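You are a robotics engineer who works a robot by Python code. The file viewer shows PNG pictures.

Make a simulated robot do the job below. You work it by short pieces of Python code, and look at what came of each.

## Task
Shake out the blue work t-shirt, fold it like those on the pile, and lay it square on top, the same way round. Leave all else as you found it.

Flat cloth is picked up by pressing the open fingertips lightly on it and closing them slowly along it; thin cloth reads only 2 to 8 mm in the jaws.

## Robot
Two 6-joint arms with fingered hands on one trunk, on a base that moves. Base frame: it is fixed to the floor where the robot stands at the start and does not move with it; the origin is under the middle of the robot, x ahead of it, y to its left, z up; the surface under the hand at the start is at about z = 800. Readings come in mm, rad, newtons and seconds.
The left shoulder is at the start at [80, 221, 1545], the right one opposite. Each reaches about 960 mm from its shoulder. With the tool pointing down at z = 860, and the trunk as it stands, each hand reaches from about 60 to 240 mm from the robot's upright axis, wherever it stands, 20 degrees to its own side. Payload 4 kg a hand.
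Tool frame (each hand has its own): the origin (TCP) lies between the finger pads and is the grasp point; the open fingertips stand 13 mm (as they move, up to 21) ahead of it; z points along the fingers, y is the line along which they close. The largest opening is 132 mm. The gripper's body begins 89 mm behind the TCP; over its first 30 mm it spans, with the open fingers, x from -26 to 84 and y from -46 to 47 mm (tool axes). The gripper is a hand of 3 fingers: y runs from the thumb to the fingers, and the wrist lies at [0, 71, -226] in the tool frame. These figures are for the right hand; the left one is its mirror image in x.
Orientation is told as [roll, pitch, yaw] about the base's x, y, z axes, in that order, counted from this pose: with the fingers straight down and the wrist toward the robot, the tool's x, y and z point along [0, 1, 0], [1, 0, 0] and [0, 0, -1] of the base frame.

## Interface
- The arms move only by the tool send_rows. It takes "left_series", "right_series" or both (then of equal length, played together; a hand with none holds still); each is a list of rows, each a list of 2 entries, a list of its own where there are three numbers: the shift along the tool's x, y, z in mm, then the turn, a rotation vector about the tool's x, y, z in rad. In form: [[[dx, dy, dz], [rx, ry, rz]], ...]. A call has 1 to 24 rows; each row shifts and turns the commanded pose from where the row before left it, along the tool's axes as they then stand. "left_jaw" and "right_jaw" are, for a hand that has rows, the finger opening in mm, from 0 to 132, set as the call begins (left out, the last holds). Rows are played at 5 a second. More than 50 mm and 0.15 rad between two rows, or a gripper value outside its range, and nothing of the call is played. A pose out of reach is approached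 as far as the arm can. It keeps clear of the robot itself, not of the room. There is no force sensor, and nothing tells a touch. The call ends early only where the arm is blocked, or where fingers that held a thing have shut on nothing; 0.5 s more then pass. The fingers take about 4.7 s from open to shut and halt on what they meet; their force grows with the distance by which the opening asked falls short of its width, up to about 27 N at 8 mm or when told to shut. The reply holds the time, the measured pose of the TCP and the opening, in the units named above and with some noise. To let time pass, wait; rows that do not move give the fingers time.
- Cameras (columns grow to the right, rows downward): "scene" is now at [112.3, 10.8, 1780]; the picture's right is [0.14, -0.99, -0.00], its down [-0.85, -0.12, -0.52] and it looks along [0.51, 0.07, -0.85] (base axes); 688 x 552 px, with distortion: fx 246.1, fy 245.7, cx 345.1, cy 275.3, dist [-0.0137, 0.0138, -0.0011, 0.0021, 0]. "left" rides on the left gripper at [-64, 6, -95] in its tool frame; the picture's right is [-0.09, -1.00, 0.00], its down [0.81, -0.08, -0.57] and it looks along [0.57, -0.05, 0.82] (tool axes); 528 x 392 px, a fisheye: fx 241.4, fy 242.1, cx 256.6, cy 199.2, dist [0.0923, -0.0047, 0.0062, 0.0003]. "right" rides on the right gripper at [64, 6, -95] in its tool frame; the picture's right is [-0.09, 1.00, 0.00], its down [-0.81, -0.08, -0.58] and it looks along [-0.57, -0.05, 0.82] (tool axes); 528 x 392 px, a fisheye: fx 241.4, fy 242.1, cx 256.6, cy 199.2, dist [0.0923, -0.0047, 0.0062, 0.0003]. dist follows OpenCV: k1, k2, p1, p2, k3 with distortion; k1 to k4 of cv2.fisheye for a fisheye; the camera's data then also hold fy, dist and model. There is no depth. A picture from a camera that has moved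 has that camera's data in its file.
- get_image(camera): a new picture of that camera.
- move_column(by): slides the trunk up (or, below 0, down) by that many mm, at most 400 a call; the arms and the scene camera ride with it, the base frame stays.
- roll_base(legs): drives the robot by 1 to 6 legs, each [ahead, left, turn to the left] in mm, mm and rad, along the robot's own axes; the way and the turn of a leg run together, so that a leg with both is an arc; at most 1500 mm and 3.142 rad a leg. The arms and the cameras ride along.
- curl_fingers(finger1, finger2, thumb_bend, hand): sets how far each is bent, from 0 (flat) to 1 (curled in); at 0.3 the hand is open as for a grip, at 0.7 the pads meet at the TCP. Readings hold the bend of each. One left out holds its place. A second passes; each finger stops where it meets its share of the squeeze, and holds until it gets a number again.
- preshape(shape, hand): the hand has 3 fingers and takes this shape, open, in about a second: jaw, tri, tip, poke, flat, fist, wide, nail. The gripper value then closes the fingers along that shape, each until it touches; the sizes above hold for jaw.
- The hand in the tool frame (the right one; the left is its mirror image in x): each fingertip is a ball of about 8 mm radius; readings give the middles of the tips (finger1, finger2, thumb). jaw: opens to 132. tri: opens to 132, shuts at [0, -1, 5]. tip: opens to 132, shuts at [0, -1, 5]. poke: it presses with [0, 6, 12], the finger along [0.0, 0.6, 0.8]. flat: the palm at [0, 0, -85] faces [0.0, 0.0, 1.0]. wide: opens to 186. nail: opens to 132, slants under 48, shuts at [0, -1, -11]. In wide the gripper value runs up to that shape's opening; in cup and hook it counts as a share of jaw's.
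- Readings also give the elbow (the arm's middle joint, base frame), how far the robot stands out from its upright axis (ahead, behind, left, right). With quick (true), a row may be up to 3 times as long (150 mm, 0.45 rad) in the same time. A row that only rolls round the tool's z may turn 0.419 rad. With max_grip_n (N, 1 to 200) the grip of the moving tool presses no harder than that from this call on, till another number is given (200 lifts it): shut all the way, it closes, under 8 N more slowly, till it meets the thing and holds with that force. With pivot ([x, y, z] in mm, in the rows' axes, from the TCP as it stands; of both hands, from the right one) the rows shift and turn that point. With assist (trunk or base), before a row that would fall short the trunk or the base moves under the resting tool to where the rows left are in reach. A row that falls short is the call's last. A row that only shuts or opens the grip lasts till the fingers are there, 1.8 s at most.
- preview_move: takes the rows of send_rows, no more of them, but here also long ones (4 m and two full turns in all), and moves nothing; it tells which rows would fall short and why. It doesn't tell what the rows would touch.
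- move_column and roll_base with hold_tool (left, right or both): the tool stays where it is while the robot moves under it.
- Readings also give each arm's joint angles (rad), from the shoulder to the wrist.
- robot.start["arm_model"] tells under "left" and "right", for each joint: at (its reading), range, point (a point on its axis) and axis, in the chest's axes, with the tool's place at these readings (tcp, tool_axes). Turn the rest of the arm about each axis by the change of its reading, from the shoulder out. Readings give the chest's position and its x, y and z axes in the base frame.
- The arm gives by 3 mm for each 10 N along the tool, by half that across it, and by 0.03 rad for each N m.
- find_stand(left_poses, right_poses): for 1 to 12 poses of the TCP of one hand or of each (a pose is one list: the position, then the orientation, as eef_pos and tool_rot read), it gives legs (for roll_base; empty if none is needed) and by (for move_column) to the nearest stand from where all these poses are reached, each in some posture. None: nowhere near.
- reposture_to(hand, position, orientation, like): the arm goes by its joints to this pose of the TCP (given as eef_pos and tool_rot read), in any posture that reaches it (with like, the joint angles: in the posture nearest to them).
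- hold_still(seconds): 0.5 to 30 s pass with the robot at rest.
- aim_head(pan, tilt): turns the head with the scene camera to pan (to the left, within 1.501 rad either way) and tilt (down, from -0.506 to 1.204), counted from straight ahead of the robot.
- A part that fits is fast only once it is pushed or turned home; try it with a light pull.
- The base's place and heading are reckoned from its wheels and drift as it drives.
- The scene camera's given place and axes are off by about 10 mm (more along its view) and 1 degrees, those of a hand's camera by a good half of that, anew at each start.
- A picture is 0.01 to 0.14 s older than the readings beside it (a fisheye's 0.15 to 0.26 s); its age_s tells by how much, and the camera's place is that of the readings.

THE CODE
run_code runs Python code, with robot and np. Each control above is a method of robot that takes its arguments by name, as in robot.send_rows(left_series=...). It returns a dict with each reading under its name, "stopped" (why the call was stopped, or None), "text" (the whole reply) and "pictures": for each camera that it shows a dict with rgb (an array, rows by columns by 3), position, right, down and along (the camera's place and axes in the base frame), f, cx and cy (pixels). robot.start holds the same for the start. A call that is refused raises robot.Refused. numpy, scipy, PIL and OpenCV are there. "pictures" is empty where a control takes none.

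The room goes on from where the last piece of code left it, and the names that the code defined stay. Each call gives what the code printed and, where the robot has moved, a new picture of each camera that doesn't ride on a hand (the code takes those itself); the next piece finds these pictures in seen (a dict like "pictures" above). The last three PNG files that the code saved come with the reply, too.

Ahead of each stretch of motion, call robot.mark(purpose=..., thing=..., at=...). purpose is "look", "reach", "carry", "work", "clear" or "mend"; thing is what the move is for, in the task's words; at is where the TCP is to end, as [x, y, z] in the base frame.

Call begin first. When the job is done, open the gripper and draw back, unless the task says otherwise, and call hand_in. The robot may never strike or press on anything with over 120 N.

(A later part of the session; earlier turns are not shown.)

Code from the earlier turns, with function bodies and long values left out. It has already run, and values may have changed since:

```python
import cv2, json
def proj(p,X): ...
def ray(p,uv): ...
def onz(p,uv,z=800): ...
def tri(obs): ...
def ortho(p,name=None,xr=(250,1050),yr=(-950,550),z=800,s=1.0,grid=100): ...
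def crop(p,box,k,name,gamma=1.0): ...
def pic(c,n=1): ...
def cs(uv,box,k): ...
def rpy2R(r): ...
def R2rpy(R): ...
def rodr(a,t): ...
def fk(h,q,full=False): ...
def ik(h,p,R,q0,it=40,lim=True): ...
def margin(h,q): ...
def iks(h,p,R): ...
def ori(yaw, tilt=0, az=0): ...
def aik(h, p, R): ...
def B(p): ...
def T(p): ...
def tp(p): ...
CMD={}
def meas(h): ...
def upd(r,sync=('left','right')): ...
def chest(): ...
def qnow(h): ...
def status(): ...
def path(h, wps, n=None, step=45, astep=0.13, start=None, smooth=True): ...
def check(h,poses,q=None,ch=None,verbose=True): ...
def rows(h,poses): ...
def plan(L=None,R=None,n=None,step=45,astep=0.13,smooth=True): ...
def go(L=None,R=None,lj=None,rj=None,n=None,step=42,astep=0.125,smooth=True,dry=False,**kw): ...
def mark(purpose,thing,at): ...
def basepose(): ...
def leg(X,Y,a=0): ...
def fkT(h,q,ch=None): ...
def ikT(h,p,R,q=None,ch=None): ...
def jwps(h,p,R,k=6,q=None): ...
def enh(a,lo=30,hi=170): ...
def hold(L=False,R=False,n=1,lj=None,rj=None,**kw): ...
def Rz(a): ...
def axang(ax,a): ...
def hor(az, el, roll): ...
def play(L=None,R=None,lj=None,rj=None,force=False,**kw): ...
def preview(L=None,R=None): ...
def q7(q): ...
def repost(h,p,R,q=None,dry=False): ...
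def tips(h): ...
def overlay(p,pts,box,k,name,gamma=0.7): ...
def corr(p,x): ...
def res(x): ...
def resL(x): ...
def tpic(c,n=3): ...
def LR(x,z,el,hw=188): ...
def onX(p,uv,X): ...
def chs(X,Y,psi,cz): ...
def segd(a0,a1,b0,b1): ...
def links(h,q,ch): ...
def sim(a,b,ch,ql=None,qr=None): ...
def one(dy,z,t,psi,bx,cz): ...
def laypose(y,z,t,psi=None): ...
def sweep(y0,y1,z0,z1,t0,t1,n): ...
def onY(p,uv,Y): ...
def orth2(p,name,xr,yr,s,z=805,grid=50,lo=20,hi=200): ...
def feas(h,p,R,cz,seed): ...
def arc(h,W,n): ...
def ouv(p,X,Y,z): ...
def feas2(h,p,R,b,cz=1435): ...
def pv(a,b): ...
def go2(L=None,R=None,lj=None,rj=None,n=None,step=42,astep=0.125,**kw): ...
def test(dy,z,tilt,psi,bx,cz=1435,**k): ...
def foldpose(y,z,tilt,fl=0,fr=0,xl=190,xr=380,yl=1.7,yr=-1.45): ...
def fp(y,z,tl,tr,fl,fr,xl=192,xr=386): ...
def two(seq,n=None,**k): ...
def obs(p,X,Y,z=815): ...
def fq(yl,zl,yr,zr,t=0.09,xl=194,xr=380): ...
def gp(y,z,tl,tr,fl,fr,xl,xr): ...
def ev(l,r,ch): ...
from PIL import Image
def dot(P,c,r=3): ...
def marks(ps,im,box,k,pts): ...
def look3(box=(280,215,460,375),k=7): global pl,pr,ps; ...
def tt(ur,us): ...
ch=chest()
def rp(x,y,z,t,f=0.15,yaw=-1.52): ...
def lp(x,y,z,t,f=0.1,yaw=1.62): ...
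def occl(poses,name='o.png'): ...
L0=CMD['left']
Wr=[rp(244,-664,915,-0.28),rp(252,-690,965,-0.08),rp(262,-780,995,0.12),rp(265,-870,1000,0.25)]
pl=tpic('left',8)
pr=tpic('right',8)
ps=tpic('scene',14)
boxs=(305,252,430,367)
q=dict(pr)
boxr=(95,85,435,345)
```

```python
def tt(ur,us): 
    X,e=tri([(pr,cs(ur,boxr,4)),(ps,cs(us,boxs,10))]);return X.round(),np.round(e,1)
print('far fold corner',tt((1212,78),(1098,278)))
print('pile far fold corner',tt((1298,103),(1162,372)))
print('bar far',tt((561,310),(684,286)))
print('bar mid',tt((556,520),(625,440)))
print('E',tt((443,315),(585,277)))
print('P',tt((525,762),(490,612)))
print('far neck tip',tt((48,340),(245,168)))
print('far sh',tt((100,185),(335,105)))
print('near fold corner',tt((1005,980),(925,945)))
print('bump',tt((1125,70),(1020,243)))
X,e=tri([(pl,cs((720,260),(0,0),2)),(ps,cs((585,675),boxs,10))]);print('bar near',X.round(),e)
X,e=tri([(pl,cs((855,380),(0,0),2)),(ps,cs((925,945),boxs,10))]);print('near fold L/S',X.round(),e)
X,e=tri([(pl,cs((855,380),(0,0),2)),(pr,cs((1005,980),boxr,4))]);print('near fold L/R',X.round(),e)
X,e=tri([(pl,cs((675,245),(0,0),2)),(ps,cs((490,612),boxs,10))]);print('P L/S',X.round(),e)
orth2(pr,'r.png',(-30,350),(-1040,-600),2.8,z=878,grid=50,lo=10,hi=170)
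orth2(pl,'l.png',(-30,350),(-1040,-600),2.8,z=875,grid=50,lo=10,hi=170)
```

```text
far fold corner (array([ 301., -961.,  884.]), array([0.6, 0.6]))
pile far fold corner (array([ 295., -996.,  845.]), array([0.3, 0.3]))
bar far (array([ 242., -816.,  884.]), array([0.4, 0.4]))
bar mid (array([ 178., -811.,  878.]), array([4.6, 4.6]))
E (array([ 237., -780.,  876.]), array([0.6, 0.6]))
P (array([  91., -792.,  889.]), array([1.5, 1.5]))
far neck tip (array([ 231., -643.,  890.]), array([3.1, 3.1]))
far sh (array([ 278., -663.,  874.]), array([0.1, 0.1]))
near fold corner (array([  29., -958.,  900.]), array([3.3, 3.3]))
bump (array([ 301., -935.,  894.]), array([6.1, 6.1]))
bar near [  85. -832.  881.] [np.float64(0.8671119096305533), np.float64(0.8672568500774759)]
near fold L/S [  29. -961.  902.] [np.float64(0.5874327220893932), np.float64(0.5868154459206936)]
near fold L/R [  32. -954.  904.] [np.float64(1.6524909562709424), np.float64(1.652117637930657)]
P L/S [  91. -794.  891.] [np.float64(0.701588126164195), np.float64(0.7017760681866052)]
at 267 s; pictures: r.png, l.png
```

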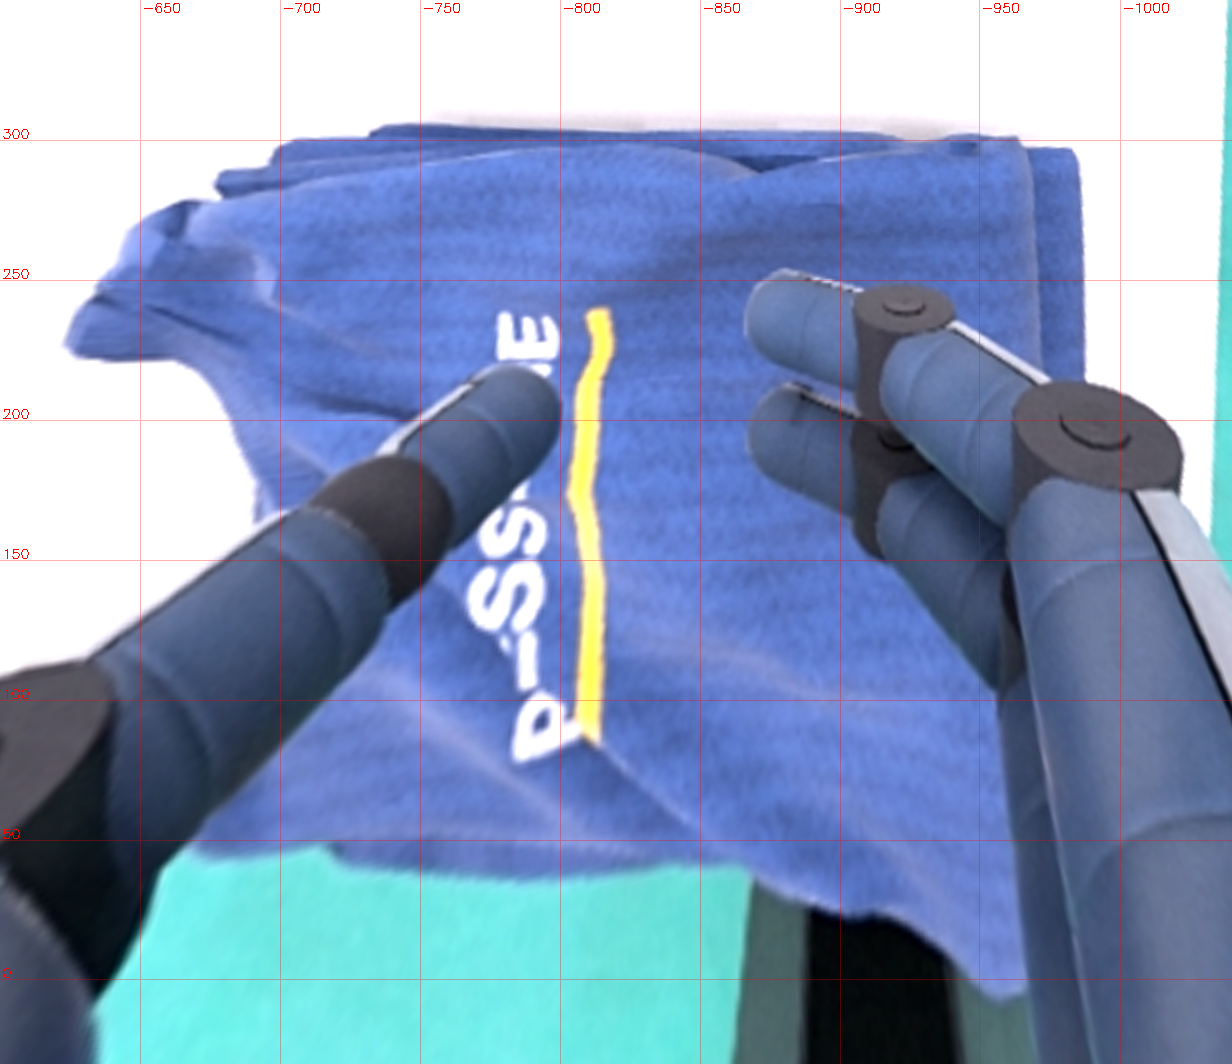

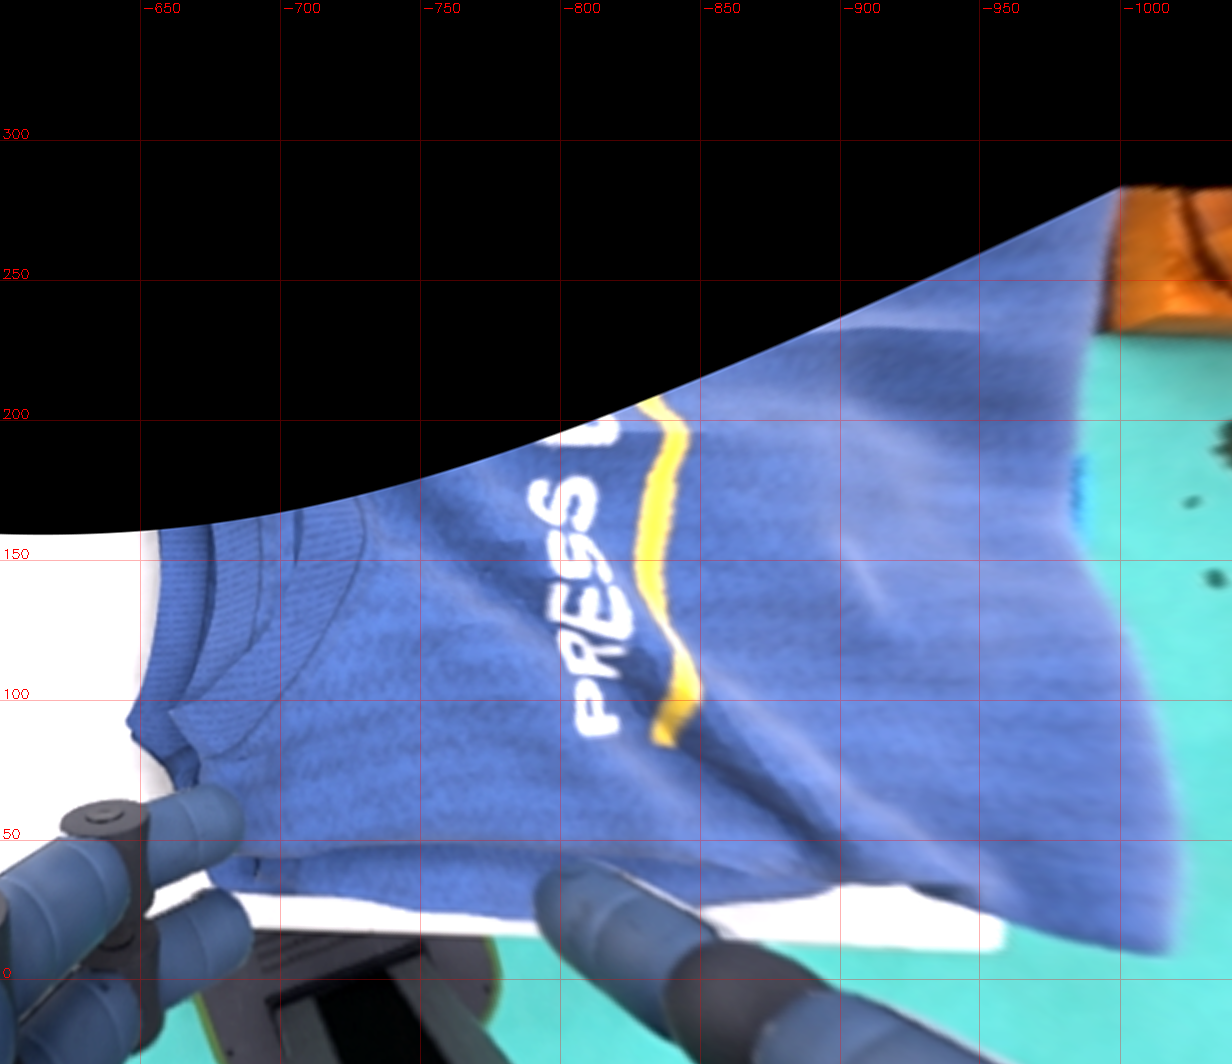

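```python
ch=chest()
Wl=[lp(76,-755,925,-0.1,0.1),lp(76,-772,900,0,0.08),lp(76,-772,877,0,0.08)]
Ws=[lp(57,-765,876,0,0.08)]
print([ev(l,CMD['right'],ch) for l in Wl+Ws])
a,b=plan(Wl,None,n=7); assert pv(a,b)
mark('mend','blue work t-shirt, ripple on the chest',[57,-765,876])
a2=a+[ (CMD_p,Ws[0][1]) for CMD_p in [Wl[-1][0]+(Ws[0][0]-Wl[-1][0])*s for s in (0.25,0.5,0.75,1.0)]]
play(a2,None,lj=60)
status()
look3()
```

```text
[(135, np.float64(0.28), np.float64(1.86), [126.0, 204.0]), (114, np.float64(0.35), np.float64(1.86), [125.0, 199.0]), (116, np.float64(0.4), np.float64(1.86), [122.0, 200.0]), (135, np.float64(0.38), np.float64(1.86), [105.0, 208.0])]
 chk left n 11 err 0.000 margin 0.14 jump 0.08 bad [] q [-0.4  -0.02  1.81  0.69 -1.62  1.73]
left [  61.8 -766.2  880.1] err [ 4.8 -1.2  4.1] z [ 0.09  0.   -1.  ] y [-0.04  1.   -0.  ] open 59.6 q [-0.41 -0.02  1.83  0.69 -1.62  1.73]
right [ 265.  -870.6  999.4] err [-0.  -0.6 -0.6] z [ 0.15  0.25 -0.96] y [ 0.05 -0.97 -0.24] open 30.2 q [ 0.13  0.17  1.88  0.88 -1.6   1.95]
chest [-329. -914. 1438.] t 269.8
at 270 s; pictures: scene, s.png, l.png, r.png
```

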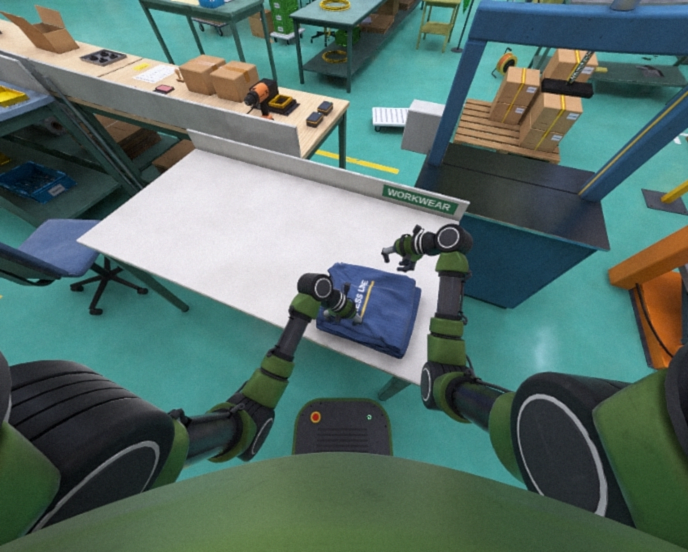

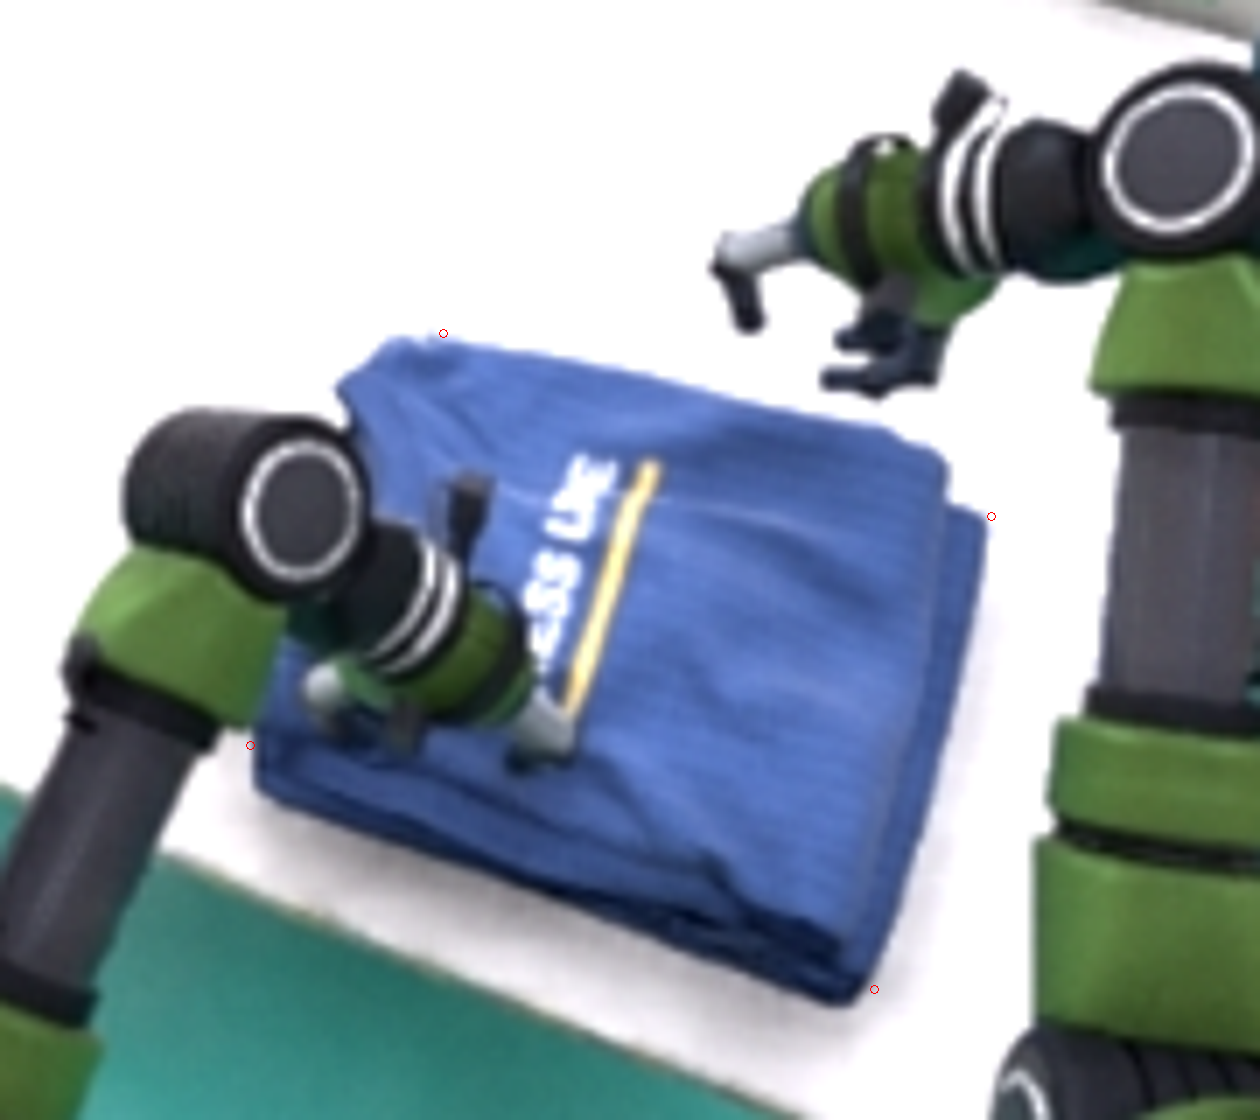

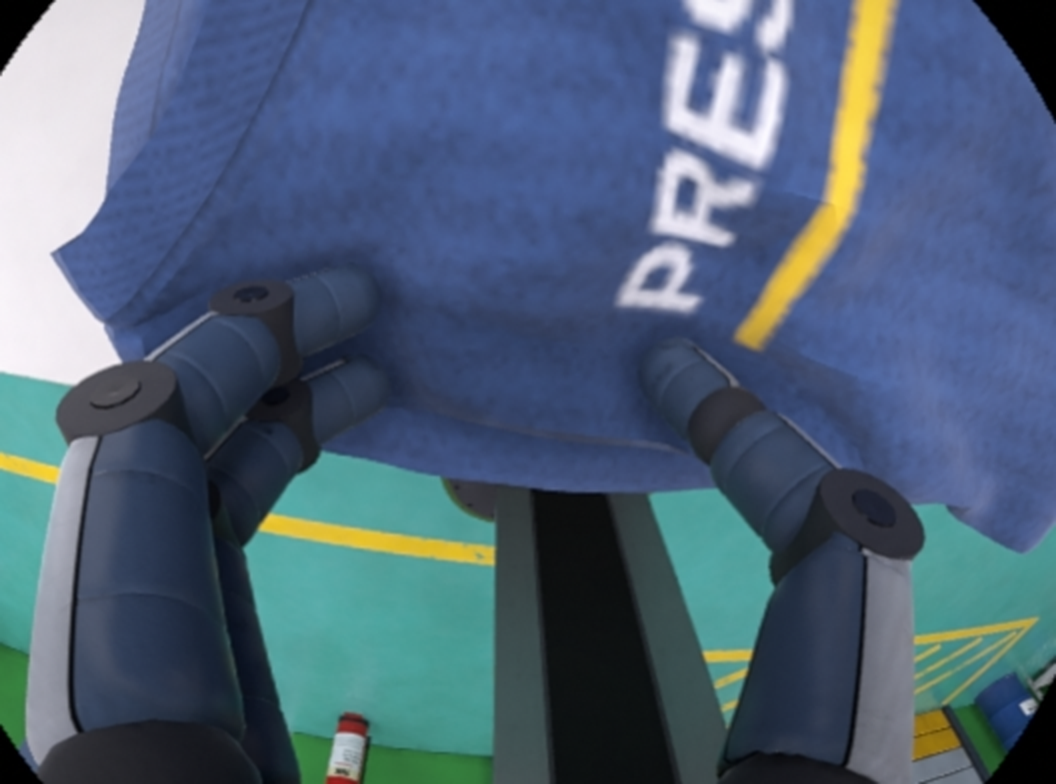

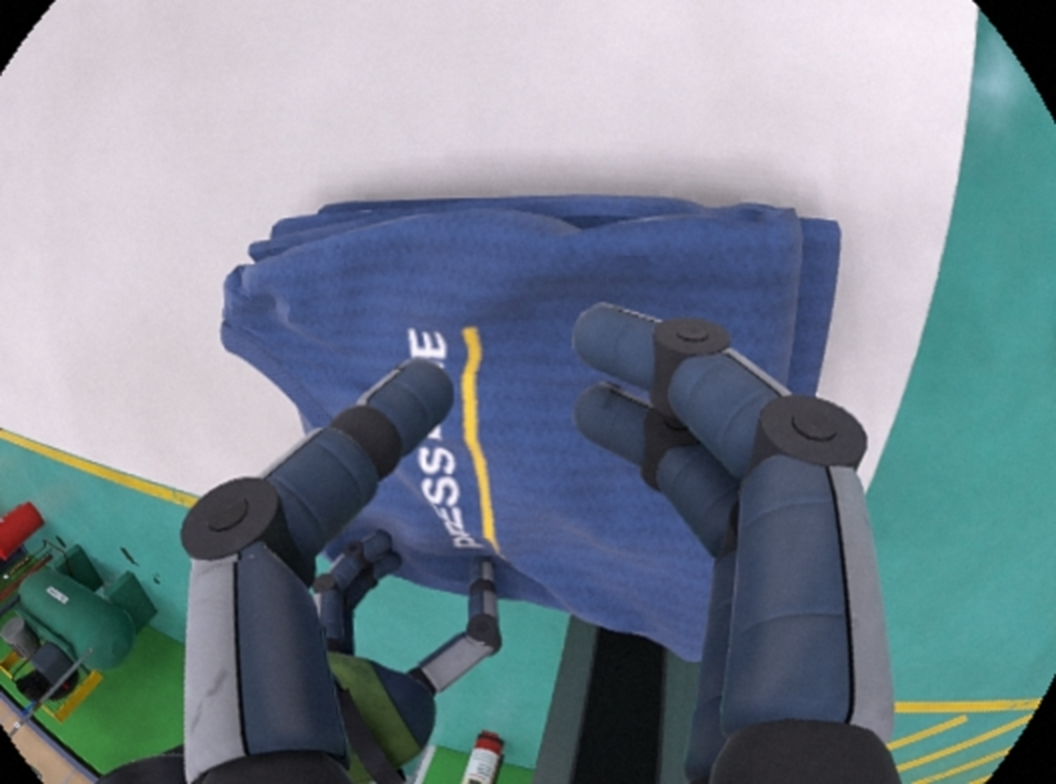

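```python
ch=chest()
Wl=[lp(60,-770,915,0,0.08),lp(58,-840,935,-0.03,0.12),lp(54,-915,930,-0.05,0.16),lp(54,-922,888,-0.05,0.16)]
Ws=[lp(52,-930,886,-0.05,0.16)]
print([ev(l,CMD['right'],ch) for l in Wl+Ws])
a,b=plan(Wl,None,n=12); assert pv(a,b)
print(np.round([p[0] for p in a]))
```

```text
[(128, np.float64(0.31), np.float64(1.86), [113.0, 204.0]), (98, np.float64(0.41), np.float64(1.86), [111.0, 197.0]), (51, np.float64(0.41), np.float64(1.86), [112.0, 186.0]), (69, np.float64(0.41), np.float64(1.86), [108.0, 188.0]), (64, np.float64(0.41), np.float64(1.86), [108.0, 187.0])]
[[  58. -766.  891.]
 [  60. -769.  911.]
 [  60. -777.  921.]
 [  59. -796.  929.]
 [  59. -820.  934.]
 [  58. -843.  935.]
 [  57. -867.  935.]
 [  55. -891.  933.]
 [  54. -910.  931.]
 [  54. -917.  926.]
 [  54. -921.  904.]
 [  54. -922.  888.]]
at 270 s; pictures: scene
```

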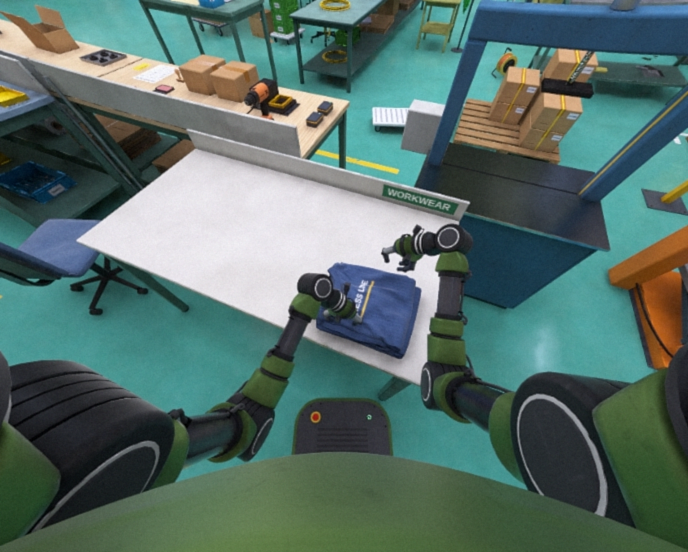

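```python
Wl=[lp(60,-770,917,0,0.08),lp(58,-835,938,-0.02,0.12),lp(54,-902,933,-0.03,0.16),lp(54,-908,889,-0.03,0.16)]
a,b=plan(Wl,None,n=11)
a=a+[lp(53,-912,886,-0.03,0.16),lp(52,-917,886,-0.03,0.16)]
assert pv(a,None)
mark('mend','blue work t-shirt, raised near fold corner',[52,-917,886])
play(a,None)
status()
look3()
```

```text
chk left n 13 err 0.000 margin 0.30 jump 0.07 bad [] q [-0.79  0.01  1.79  0.59 -1.33  1.99]
left [  52.7 -916.8  886.4] err [0.7 0.2 0.4] z [ 0.16 -0.03 -0.99] y [-0.05  1.   -0.04] open 60.2 q [-0.8   0.01  1.8   0.59 -1.34  2.  ]
right [ 264.8 -870.   999.6] err [-0.2 -0.  -0.4] z [ 0.15  0.25 -0.96] y [ 0.05 -0.97 -0.24] open 30.2 q [ 0.13  0.17  1.88  0.88 -1.6   1.95]
chest [-330. -913. 1438.] t 273.0
at 273 s; pictures: scene, s.png, l.png, r.png
```

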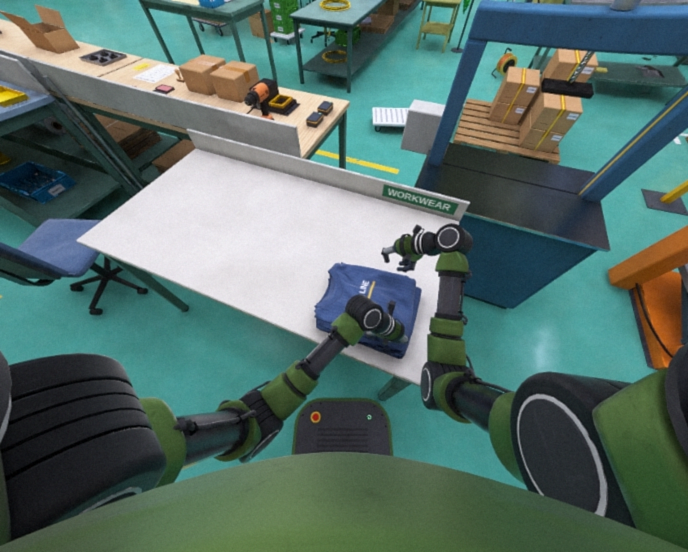

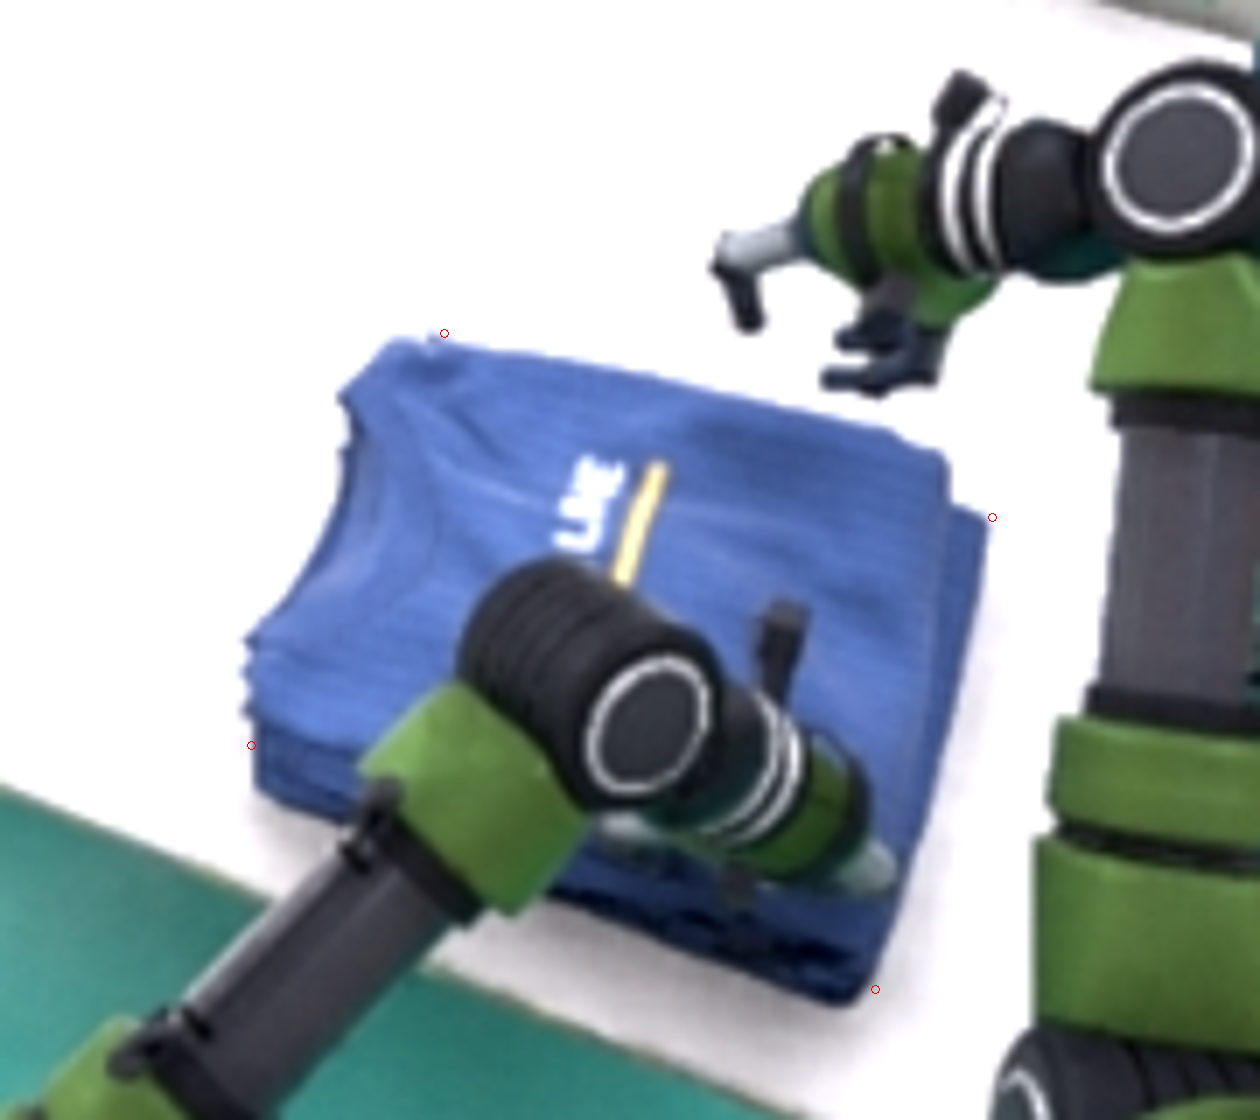

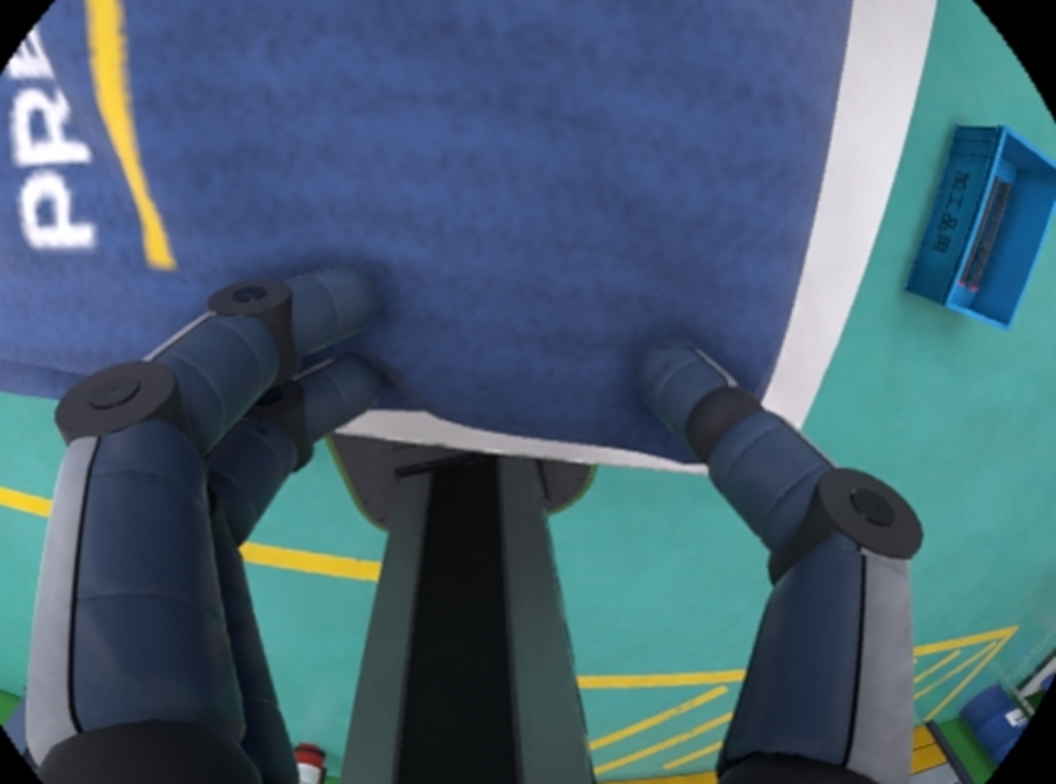

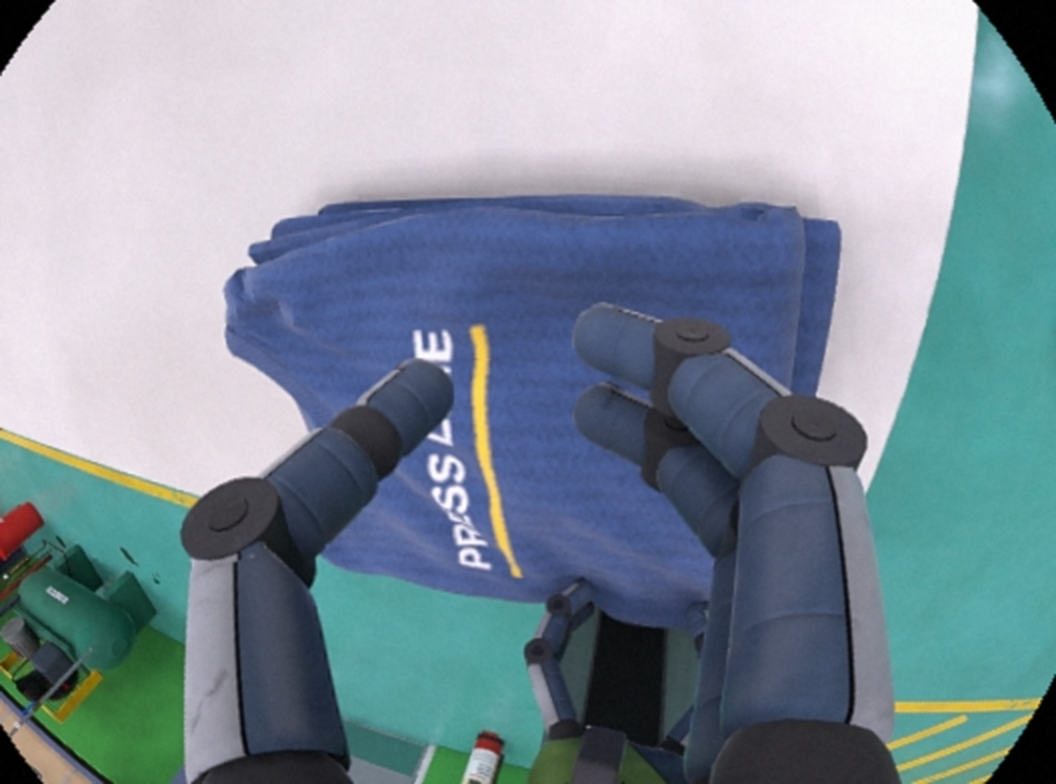

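```python
ch=chest()
Wl=[lp(52,-915,935,-0.03,0.16),lp(50,-850,1000,0,0.18),lp(50,-720,1035,0.05,0.2),lp(50,-620,1040,0.1,0.2)]
Wr=[rp(272,-880,1045,0.25)]
print([ev(l,Wr[0],ch) for l in Wl])
a,b=plan(Wl,Wr,n=12)
print(sim(a,b,ch)[0]); assert pv(a,b)
print(np.round([p[0] for p in a]))
mark('clear','blue work t-shirt',[50,-620,1040])
play(a,b,lj=100,rj=100)
status()
look3()
```

```text
[(57, np.float64(0.32), np.float64(1.92), [113.0, 184.0]), (93, np.float64(0.31), np.float64(1.92), [117.0, 190.0]), (178, np.float64(0.04), np.float64(1.92), [129.0, 204.0]), None]
err 0.155 0.000 marg 0.00 0.32 q5 1.39 1.60 clear 47
left hand would fall short: row 10, 11, 12 (row 10: joint 5 at its end (1 is at the shoulder); short by 19.0 mm and 0.017 rad; the last pose is in reach with the trunk moved by 50.0 mm; with assist the robot looks for a place from which the rows are in reach)
left fingertips at the last pose, as now bent (base frame): [[474.0, -624.0, 1041.0], [451.0, -628.0, 1036.0], [480.0, -702.0, 1032.0]]
right fingertips at the last pose, as now bent (base frame): [[754.0, -897.0, 1036.0], [731.0, -901.0, 1032.0], [731.0, -855.0, 1046.0]]
Traceback (most recent call last):
  File "code110", line 6, in <module>
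    print(sim(a,b,ch)[0]); assert pv(a,b)
                                  ~~^^^^^
AssertionError
at 273 s; pictures: scene
```

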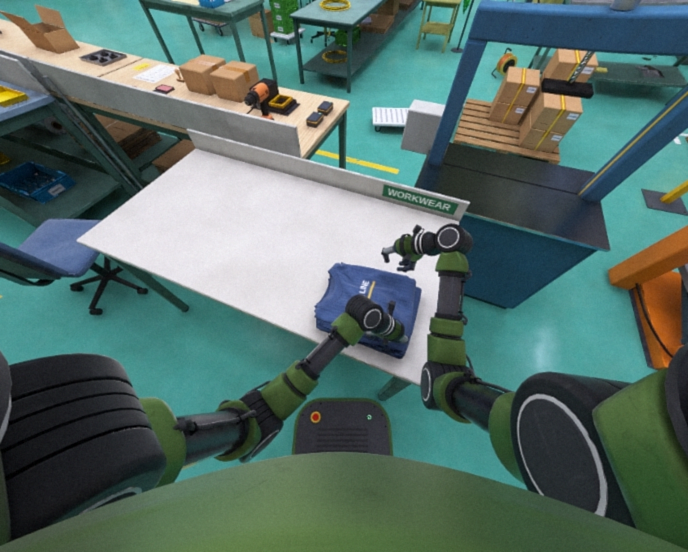

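```python
for t,f,yaw in [(0,0.45,1.62),(-0.2,0.5,1.62),(-0.2,0.6,1.3),(-0.3,0.5,1.2),(-0.3,0.7,1.62)]:
    for P in [(60,-700,1040),(60,-660,1030)]:
        print(t,f,yaw,P,ev(lp(*P,t,f,yaw),Wr[0],ch))
occl([(lp(60,-700,1040,-0.2,0.5),Wr[0]),(lp(60,-660,1030,-0.2,0.5),Wr[0])])
```

```text
0 0.45 1.62 (60, -700, 1040) (208, np.float64(0.22), np.float64(1.92), [83.0, 219.0])
0 0.45 1.62 (60, -660, 1030) (236, np.float64(0.16), np.float64(1.92), [87.0, 220.0])
-0.2 0.5 1.62 (60, -700, 1040) (208, np.float64(0.28), np.float64(1.92), [70.0, 221.0])
-0.2 0.5 1.62 (60, -660, 1030) (236, np.float64(0.21), np.float64(1.92), [79.0, 221.0])
-0.2 0.6 1.3 (60, -700, 1040) (208, np.float64(0.16), np.float64(1.92), [69.0, 221.0])
-0.2 0.6 1.3 (60, -660, 1030) (236, np.float64(0.09), np.float64(1.92), [78.0, 221.0])
-0.3 0.5 1.2 (60, -700, 1040) (208, np.float64(0.02), np.float64(1.92), [100.0, 220.0])
-0.3 0.5 1.2 (60, -660, 1030) None
-0.3 0.7 1.62 (60, -700, 1040) (208, np.float64(0.29), np.float64(1.92), [21.0, 220.0])
-0.3 0.7 1.62 (60, -660, 1030) (236, np.float64(0.32), np.float64(1.92), [35.0, 215.0])
left [-0.06 -0.12  2.27  1.02 -1.73  1.59] 0.0001 0.28 | right [ 0.15  0.25  1.92  0.9  -1.69  2.03] 0.0 0.32 | (208, np.float64(0.28), np.float64(1.92), [70.0, 221.0])
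left [ 0.06 -0.09  2.21  1.07 -1.8   1.51] 0.0 0.21 | right [ 0.15  0.25  1.92  0.9  -1.69  2.03] 0.0 0.32 | (236, np.float64(0.21), np.float64(1.92), [79.0, 221.0])
at 273 s; pictures: o.png
```

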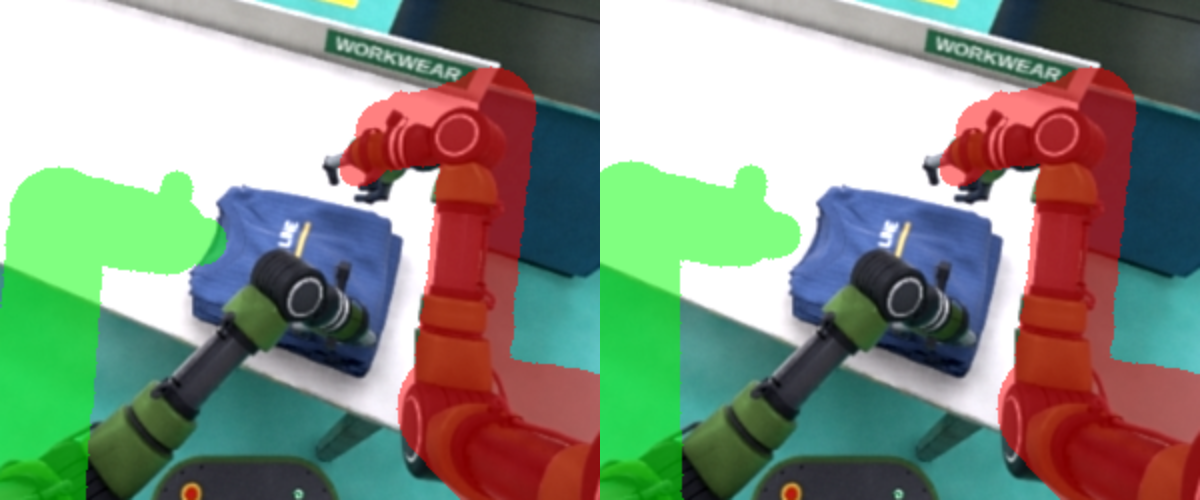

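```python
Wl=[lp(52,-915,935,-0.03,0.17),lp(58,-850,995,-0.05,0.25),lp(65,-750,1020,-0.08,0.34),lp(70,-660,1020,-0.1,0.4)]
print([ev(l,Wr[0],ch) for l in Wl])
a,b=plan(Wl,Wr,n=11)
print(sim(a,b,ch)[0]); assert pv(a,b)
print(np.round([p[0] for p in a[:4]]))
mark('clear','blue work t-shirt',[70,-660,1020])
play(a,b,rj=100)
status()
look3()
```

```text
[(57, np.float64(0.32), np.float64(1.92), [111.0, 185.0]), (100, np.float64(0.32), np.float64(1.92), [105.0, 199.0]), (167, np.float64(0.27), np.float64(1.92), [97.0, 214.0]), (230, np.float64(0.15), np.float64(1.92), [105.0, 220.0])]
err 0.000 0.000 marg 0.15 0.32 q5 1.38 1.60 clear 48
[[  52. -917.  907.]
 [  52. -915.  937.]
 [  54. -898.  963.]
 [  56. -869.  985.]]
 chk left n 11 err 0.000 margin 0.15 jump 0.10 bad [] q [-0.03 -0.02  2.17  0.94 -1.85  1.58]
 chk right n 11 err 0.000 margin 0.32 jump 0.02 bad [] q [ 0.15  0.25  1.92  0.9  -1.69  2.03]
left [  70.9 -659.3 1019.5] err [ 0.9  0.7 -0.5] z [ 0.39 -0.1  -0.91] y [-0.04  0.99 -0.13] open 59.9 q [-0.02 -0.03  2.18  0.95 -1.86  1.58]
right [ 271.9 -879.  1044.6] err [-0.1  1.  -0.4] z [ 0.15  0.25 -0.96] y [ 0.05 -0.97 -0.24] open 100.0 q [ 0.16  0.24  1.94  0.9  -1.69  2.03]
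chest [-330. -913. 1438.] t 276.0
at 276 s; pictures: scene, s.png, l.png, r.png
```

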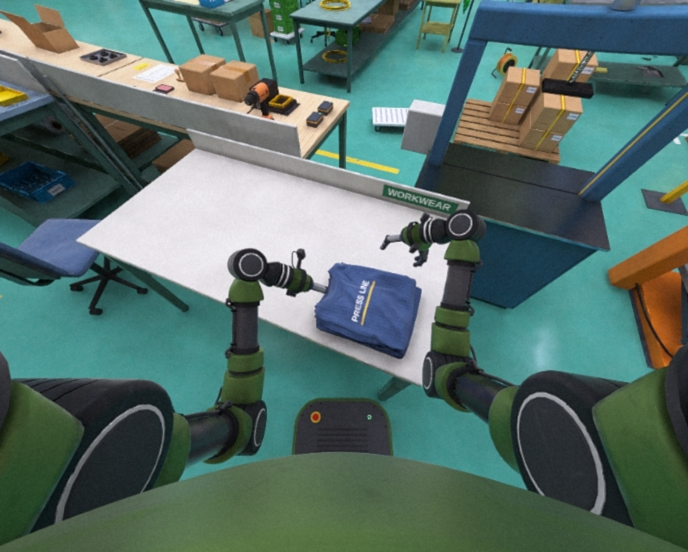

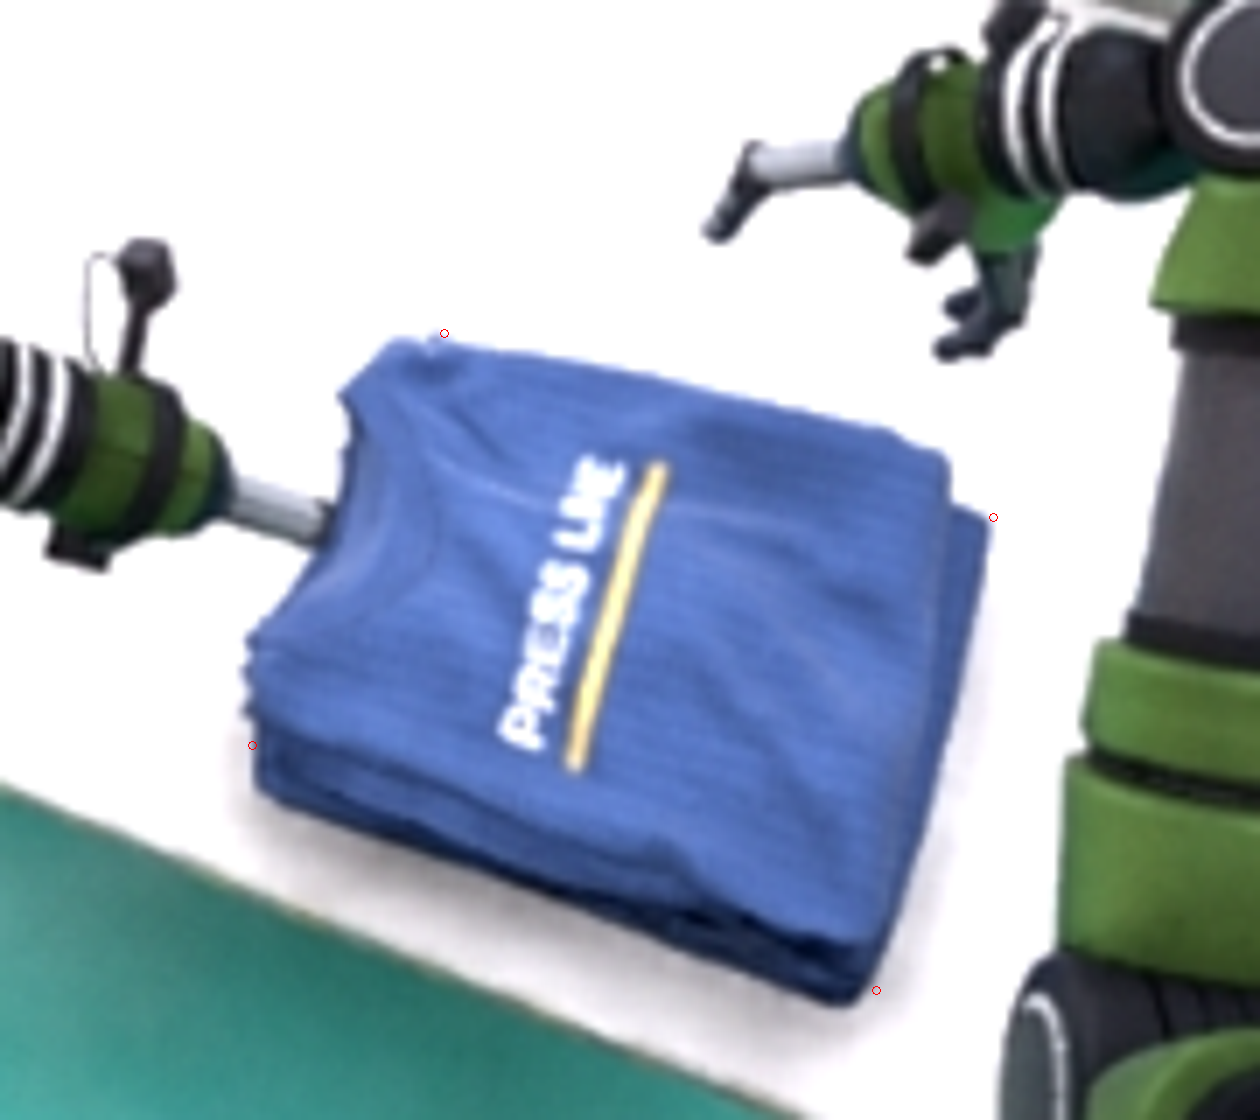

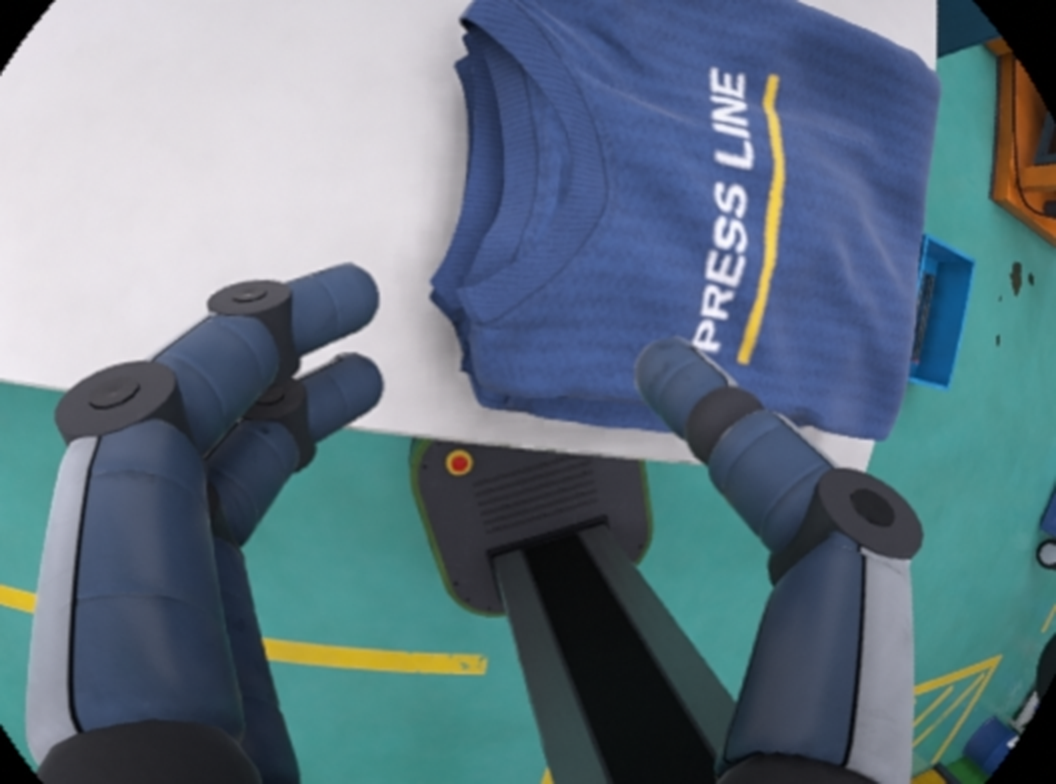

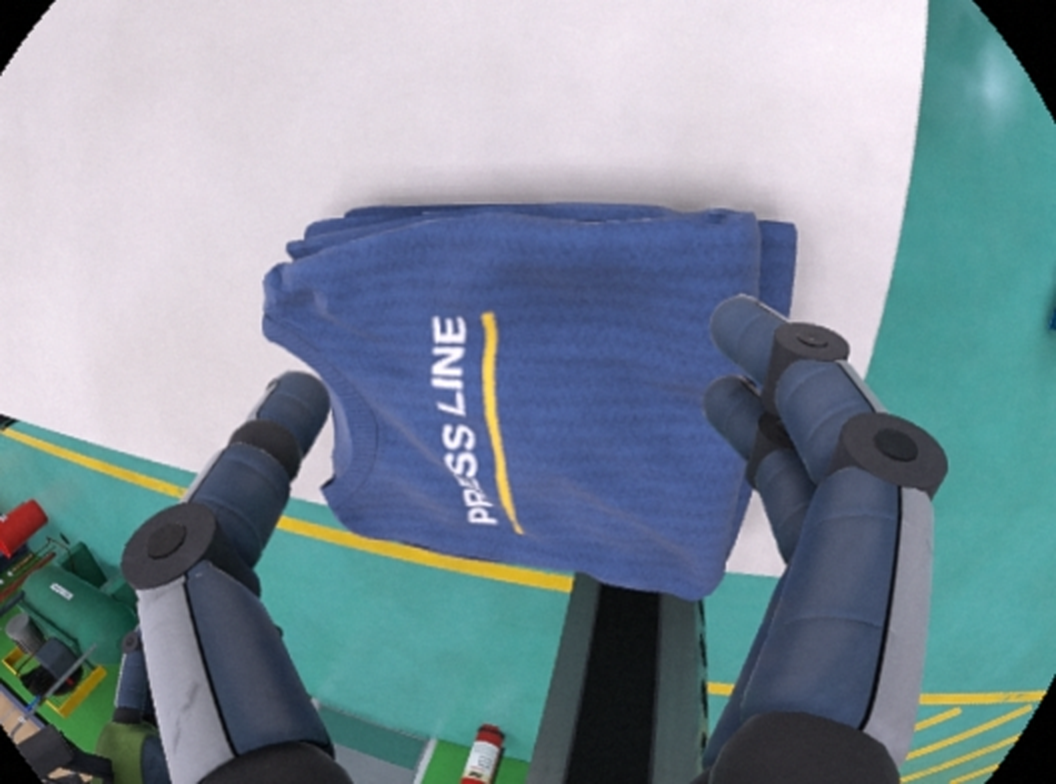

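```python
box=(280,215,460,375)
def t3(us=None,ul=None,ur=None):
    o=[]
    if us:o.append((ps,cs(us,box,7)))
    if ul:o.append((pl,cs(ul,(0,0),2)))
    if ur:o.append((pr,cs(ur,(0,0),2)))
    X,e=tri(o);return X.round(),np.round(e,1)
print('bar far',t3((660,463),(774,76),(488,314)))
print('bar near',t3((573,770),(743,363),(520,532)))
print('near neck tip',t3((247,640),(455,292),(322,488)))
print('far neck tip',t3((338,397),(461,20),(265,335)))
print('far fold',t3((945,458),None,(753,213)))
print('near fold',t3((862,940),(885,440),(705,598)))
print('pile far fold',t3((990,520),None,(796,225)))
orth2(ps,'s.png',(-30,350),(-1040,-600),2.6,z=868,grid=50,lo=10,hi=170)
orth2(pr,'r.png',(-30,350),(-1040,-600),2.6,z=875,grid=50,lo=10,hi=170)
```

```text
bar far (array([ 241., -819.,  882.]), array([1.3, 0.8, 0.7]))
bar near (array([  66., -830.,  874.]), array([1.4, 0.8, 2. ]))
near neck tip (array([  79., -652.,  871.]), array([5.4, 4.2, 3.5]))
far neck tip (array([ 222., -639.,  878.]), array([3.7, 2.9, 1.1]))
far fold (array([ 302., -962.,  880.]), array([0.3, 0.4]))
near fold (array([  29., -978.,  883.]), array([4.9, 3.1, 2.7]))
pile far fold (array([ 294., -997.,  846.]), array([0.6, 0.6]))
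at 276 s; pictures: s.png, r.png
```

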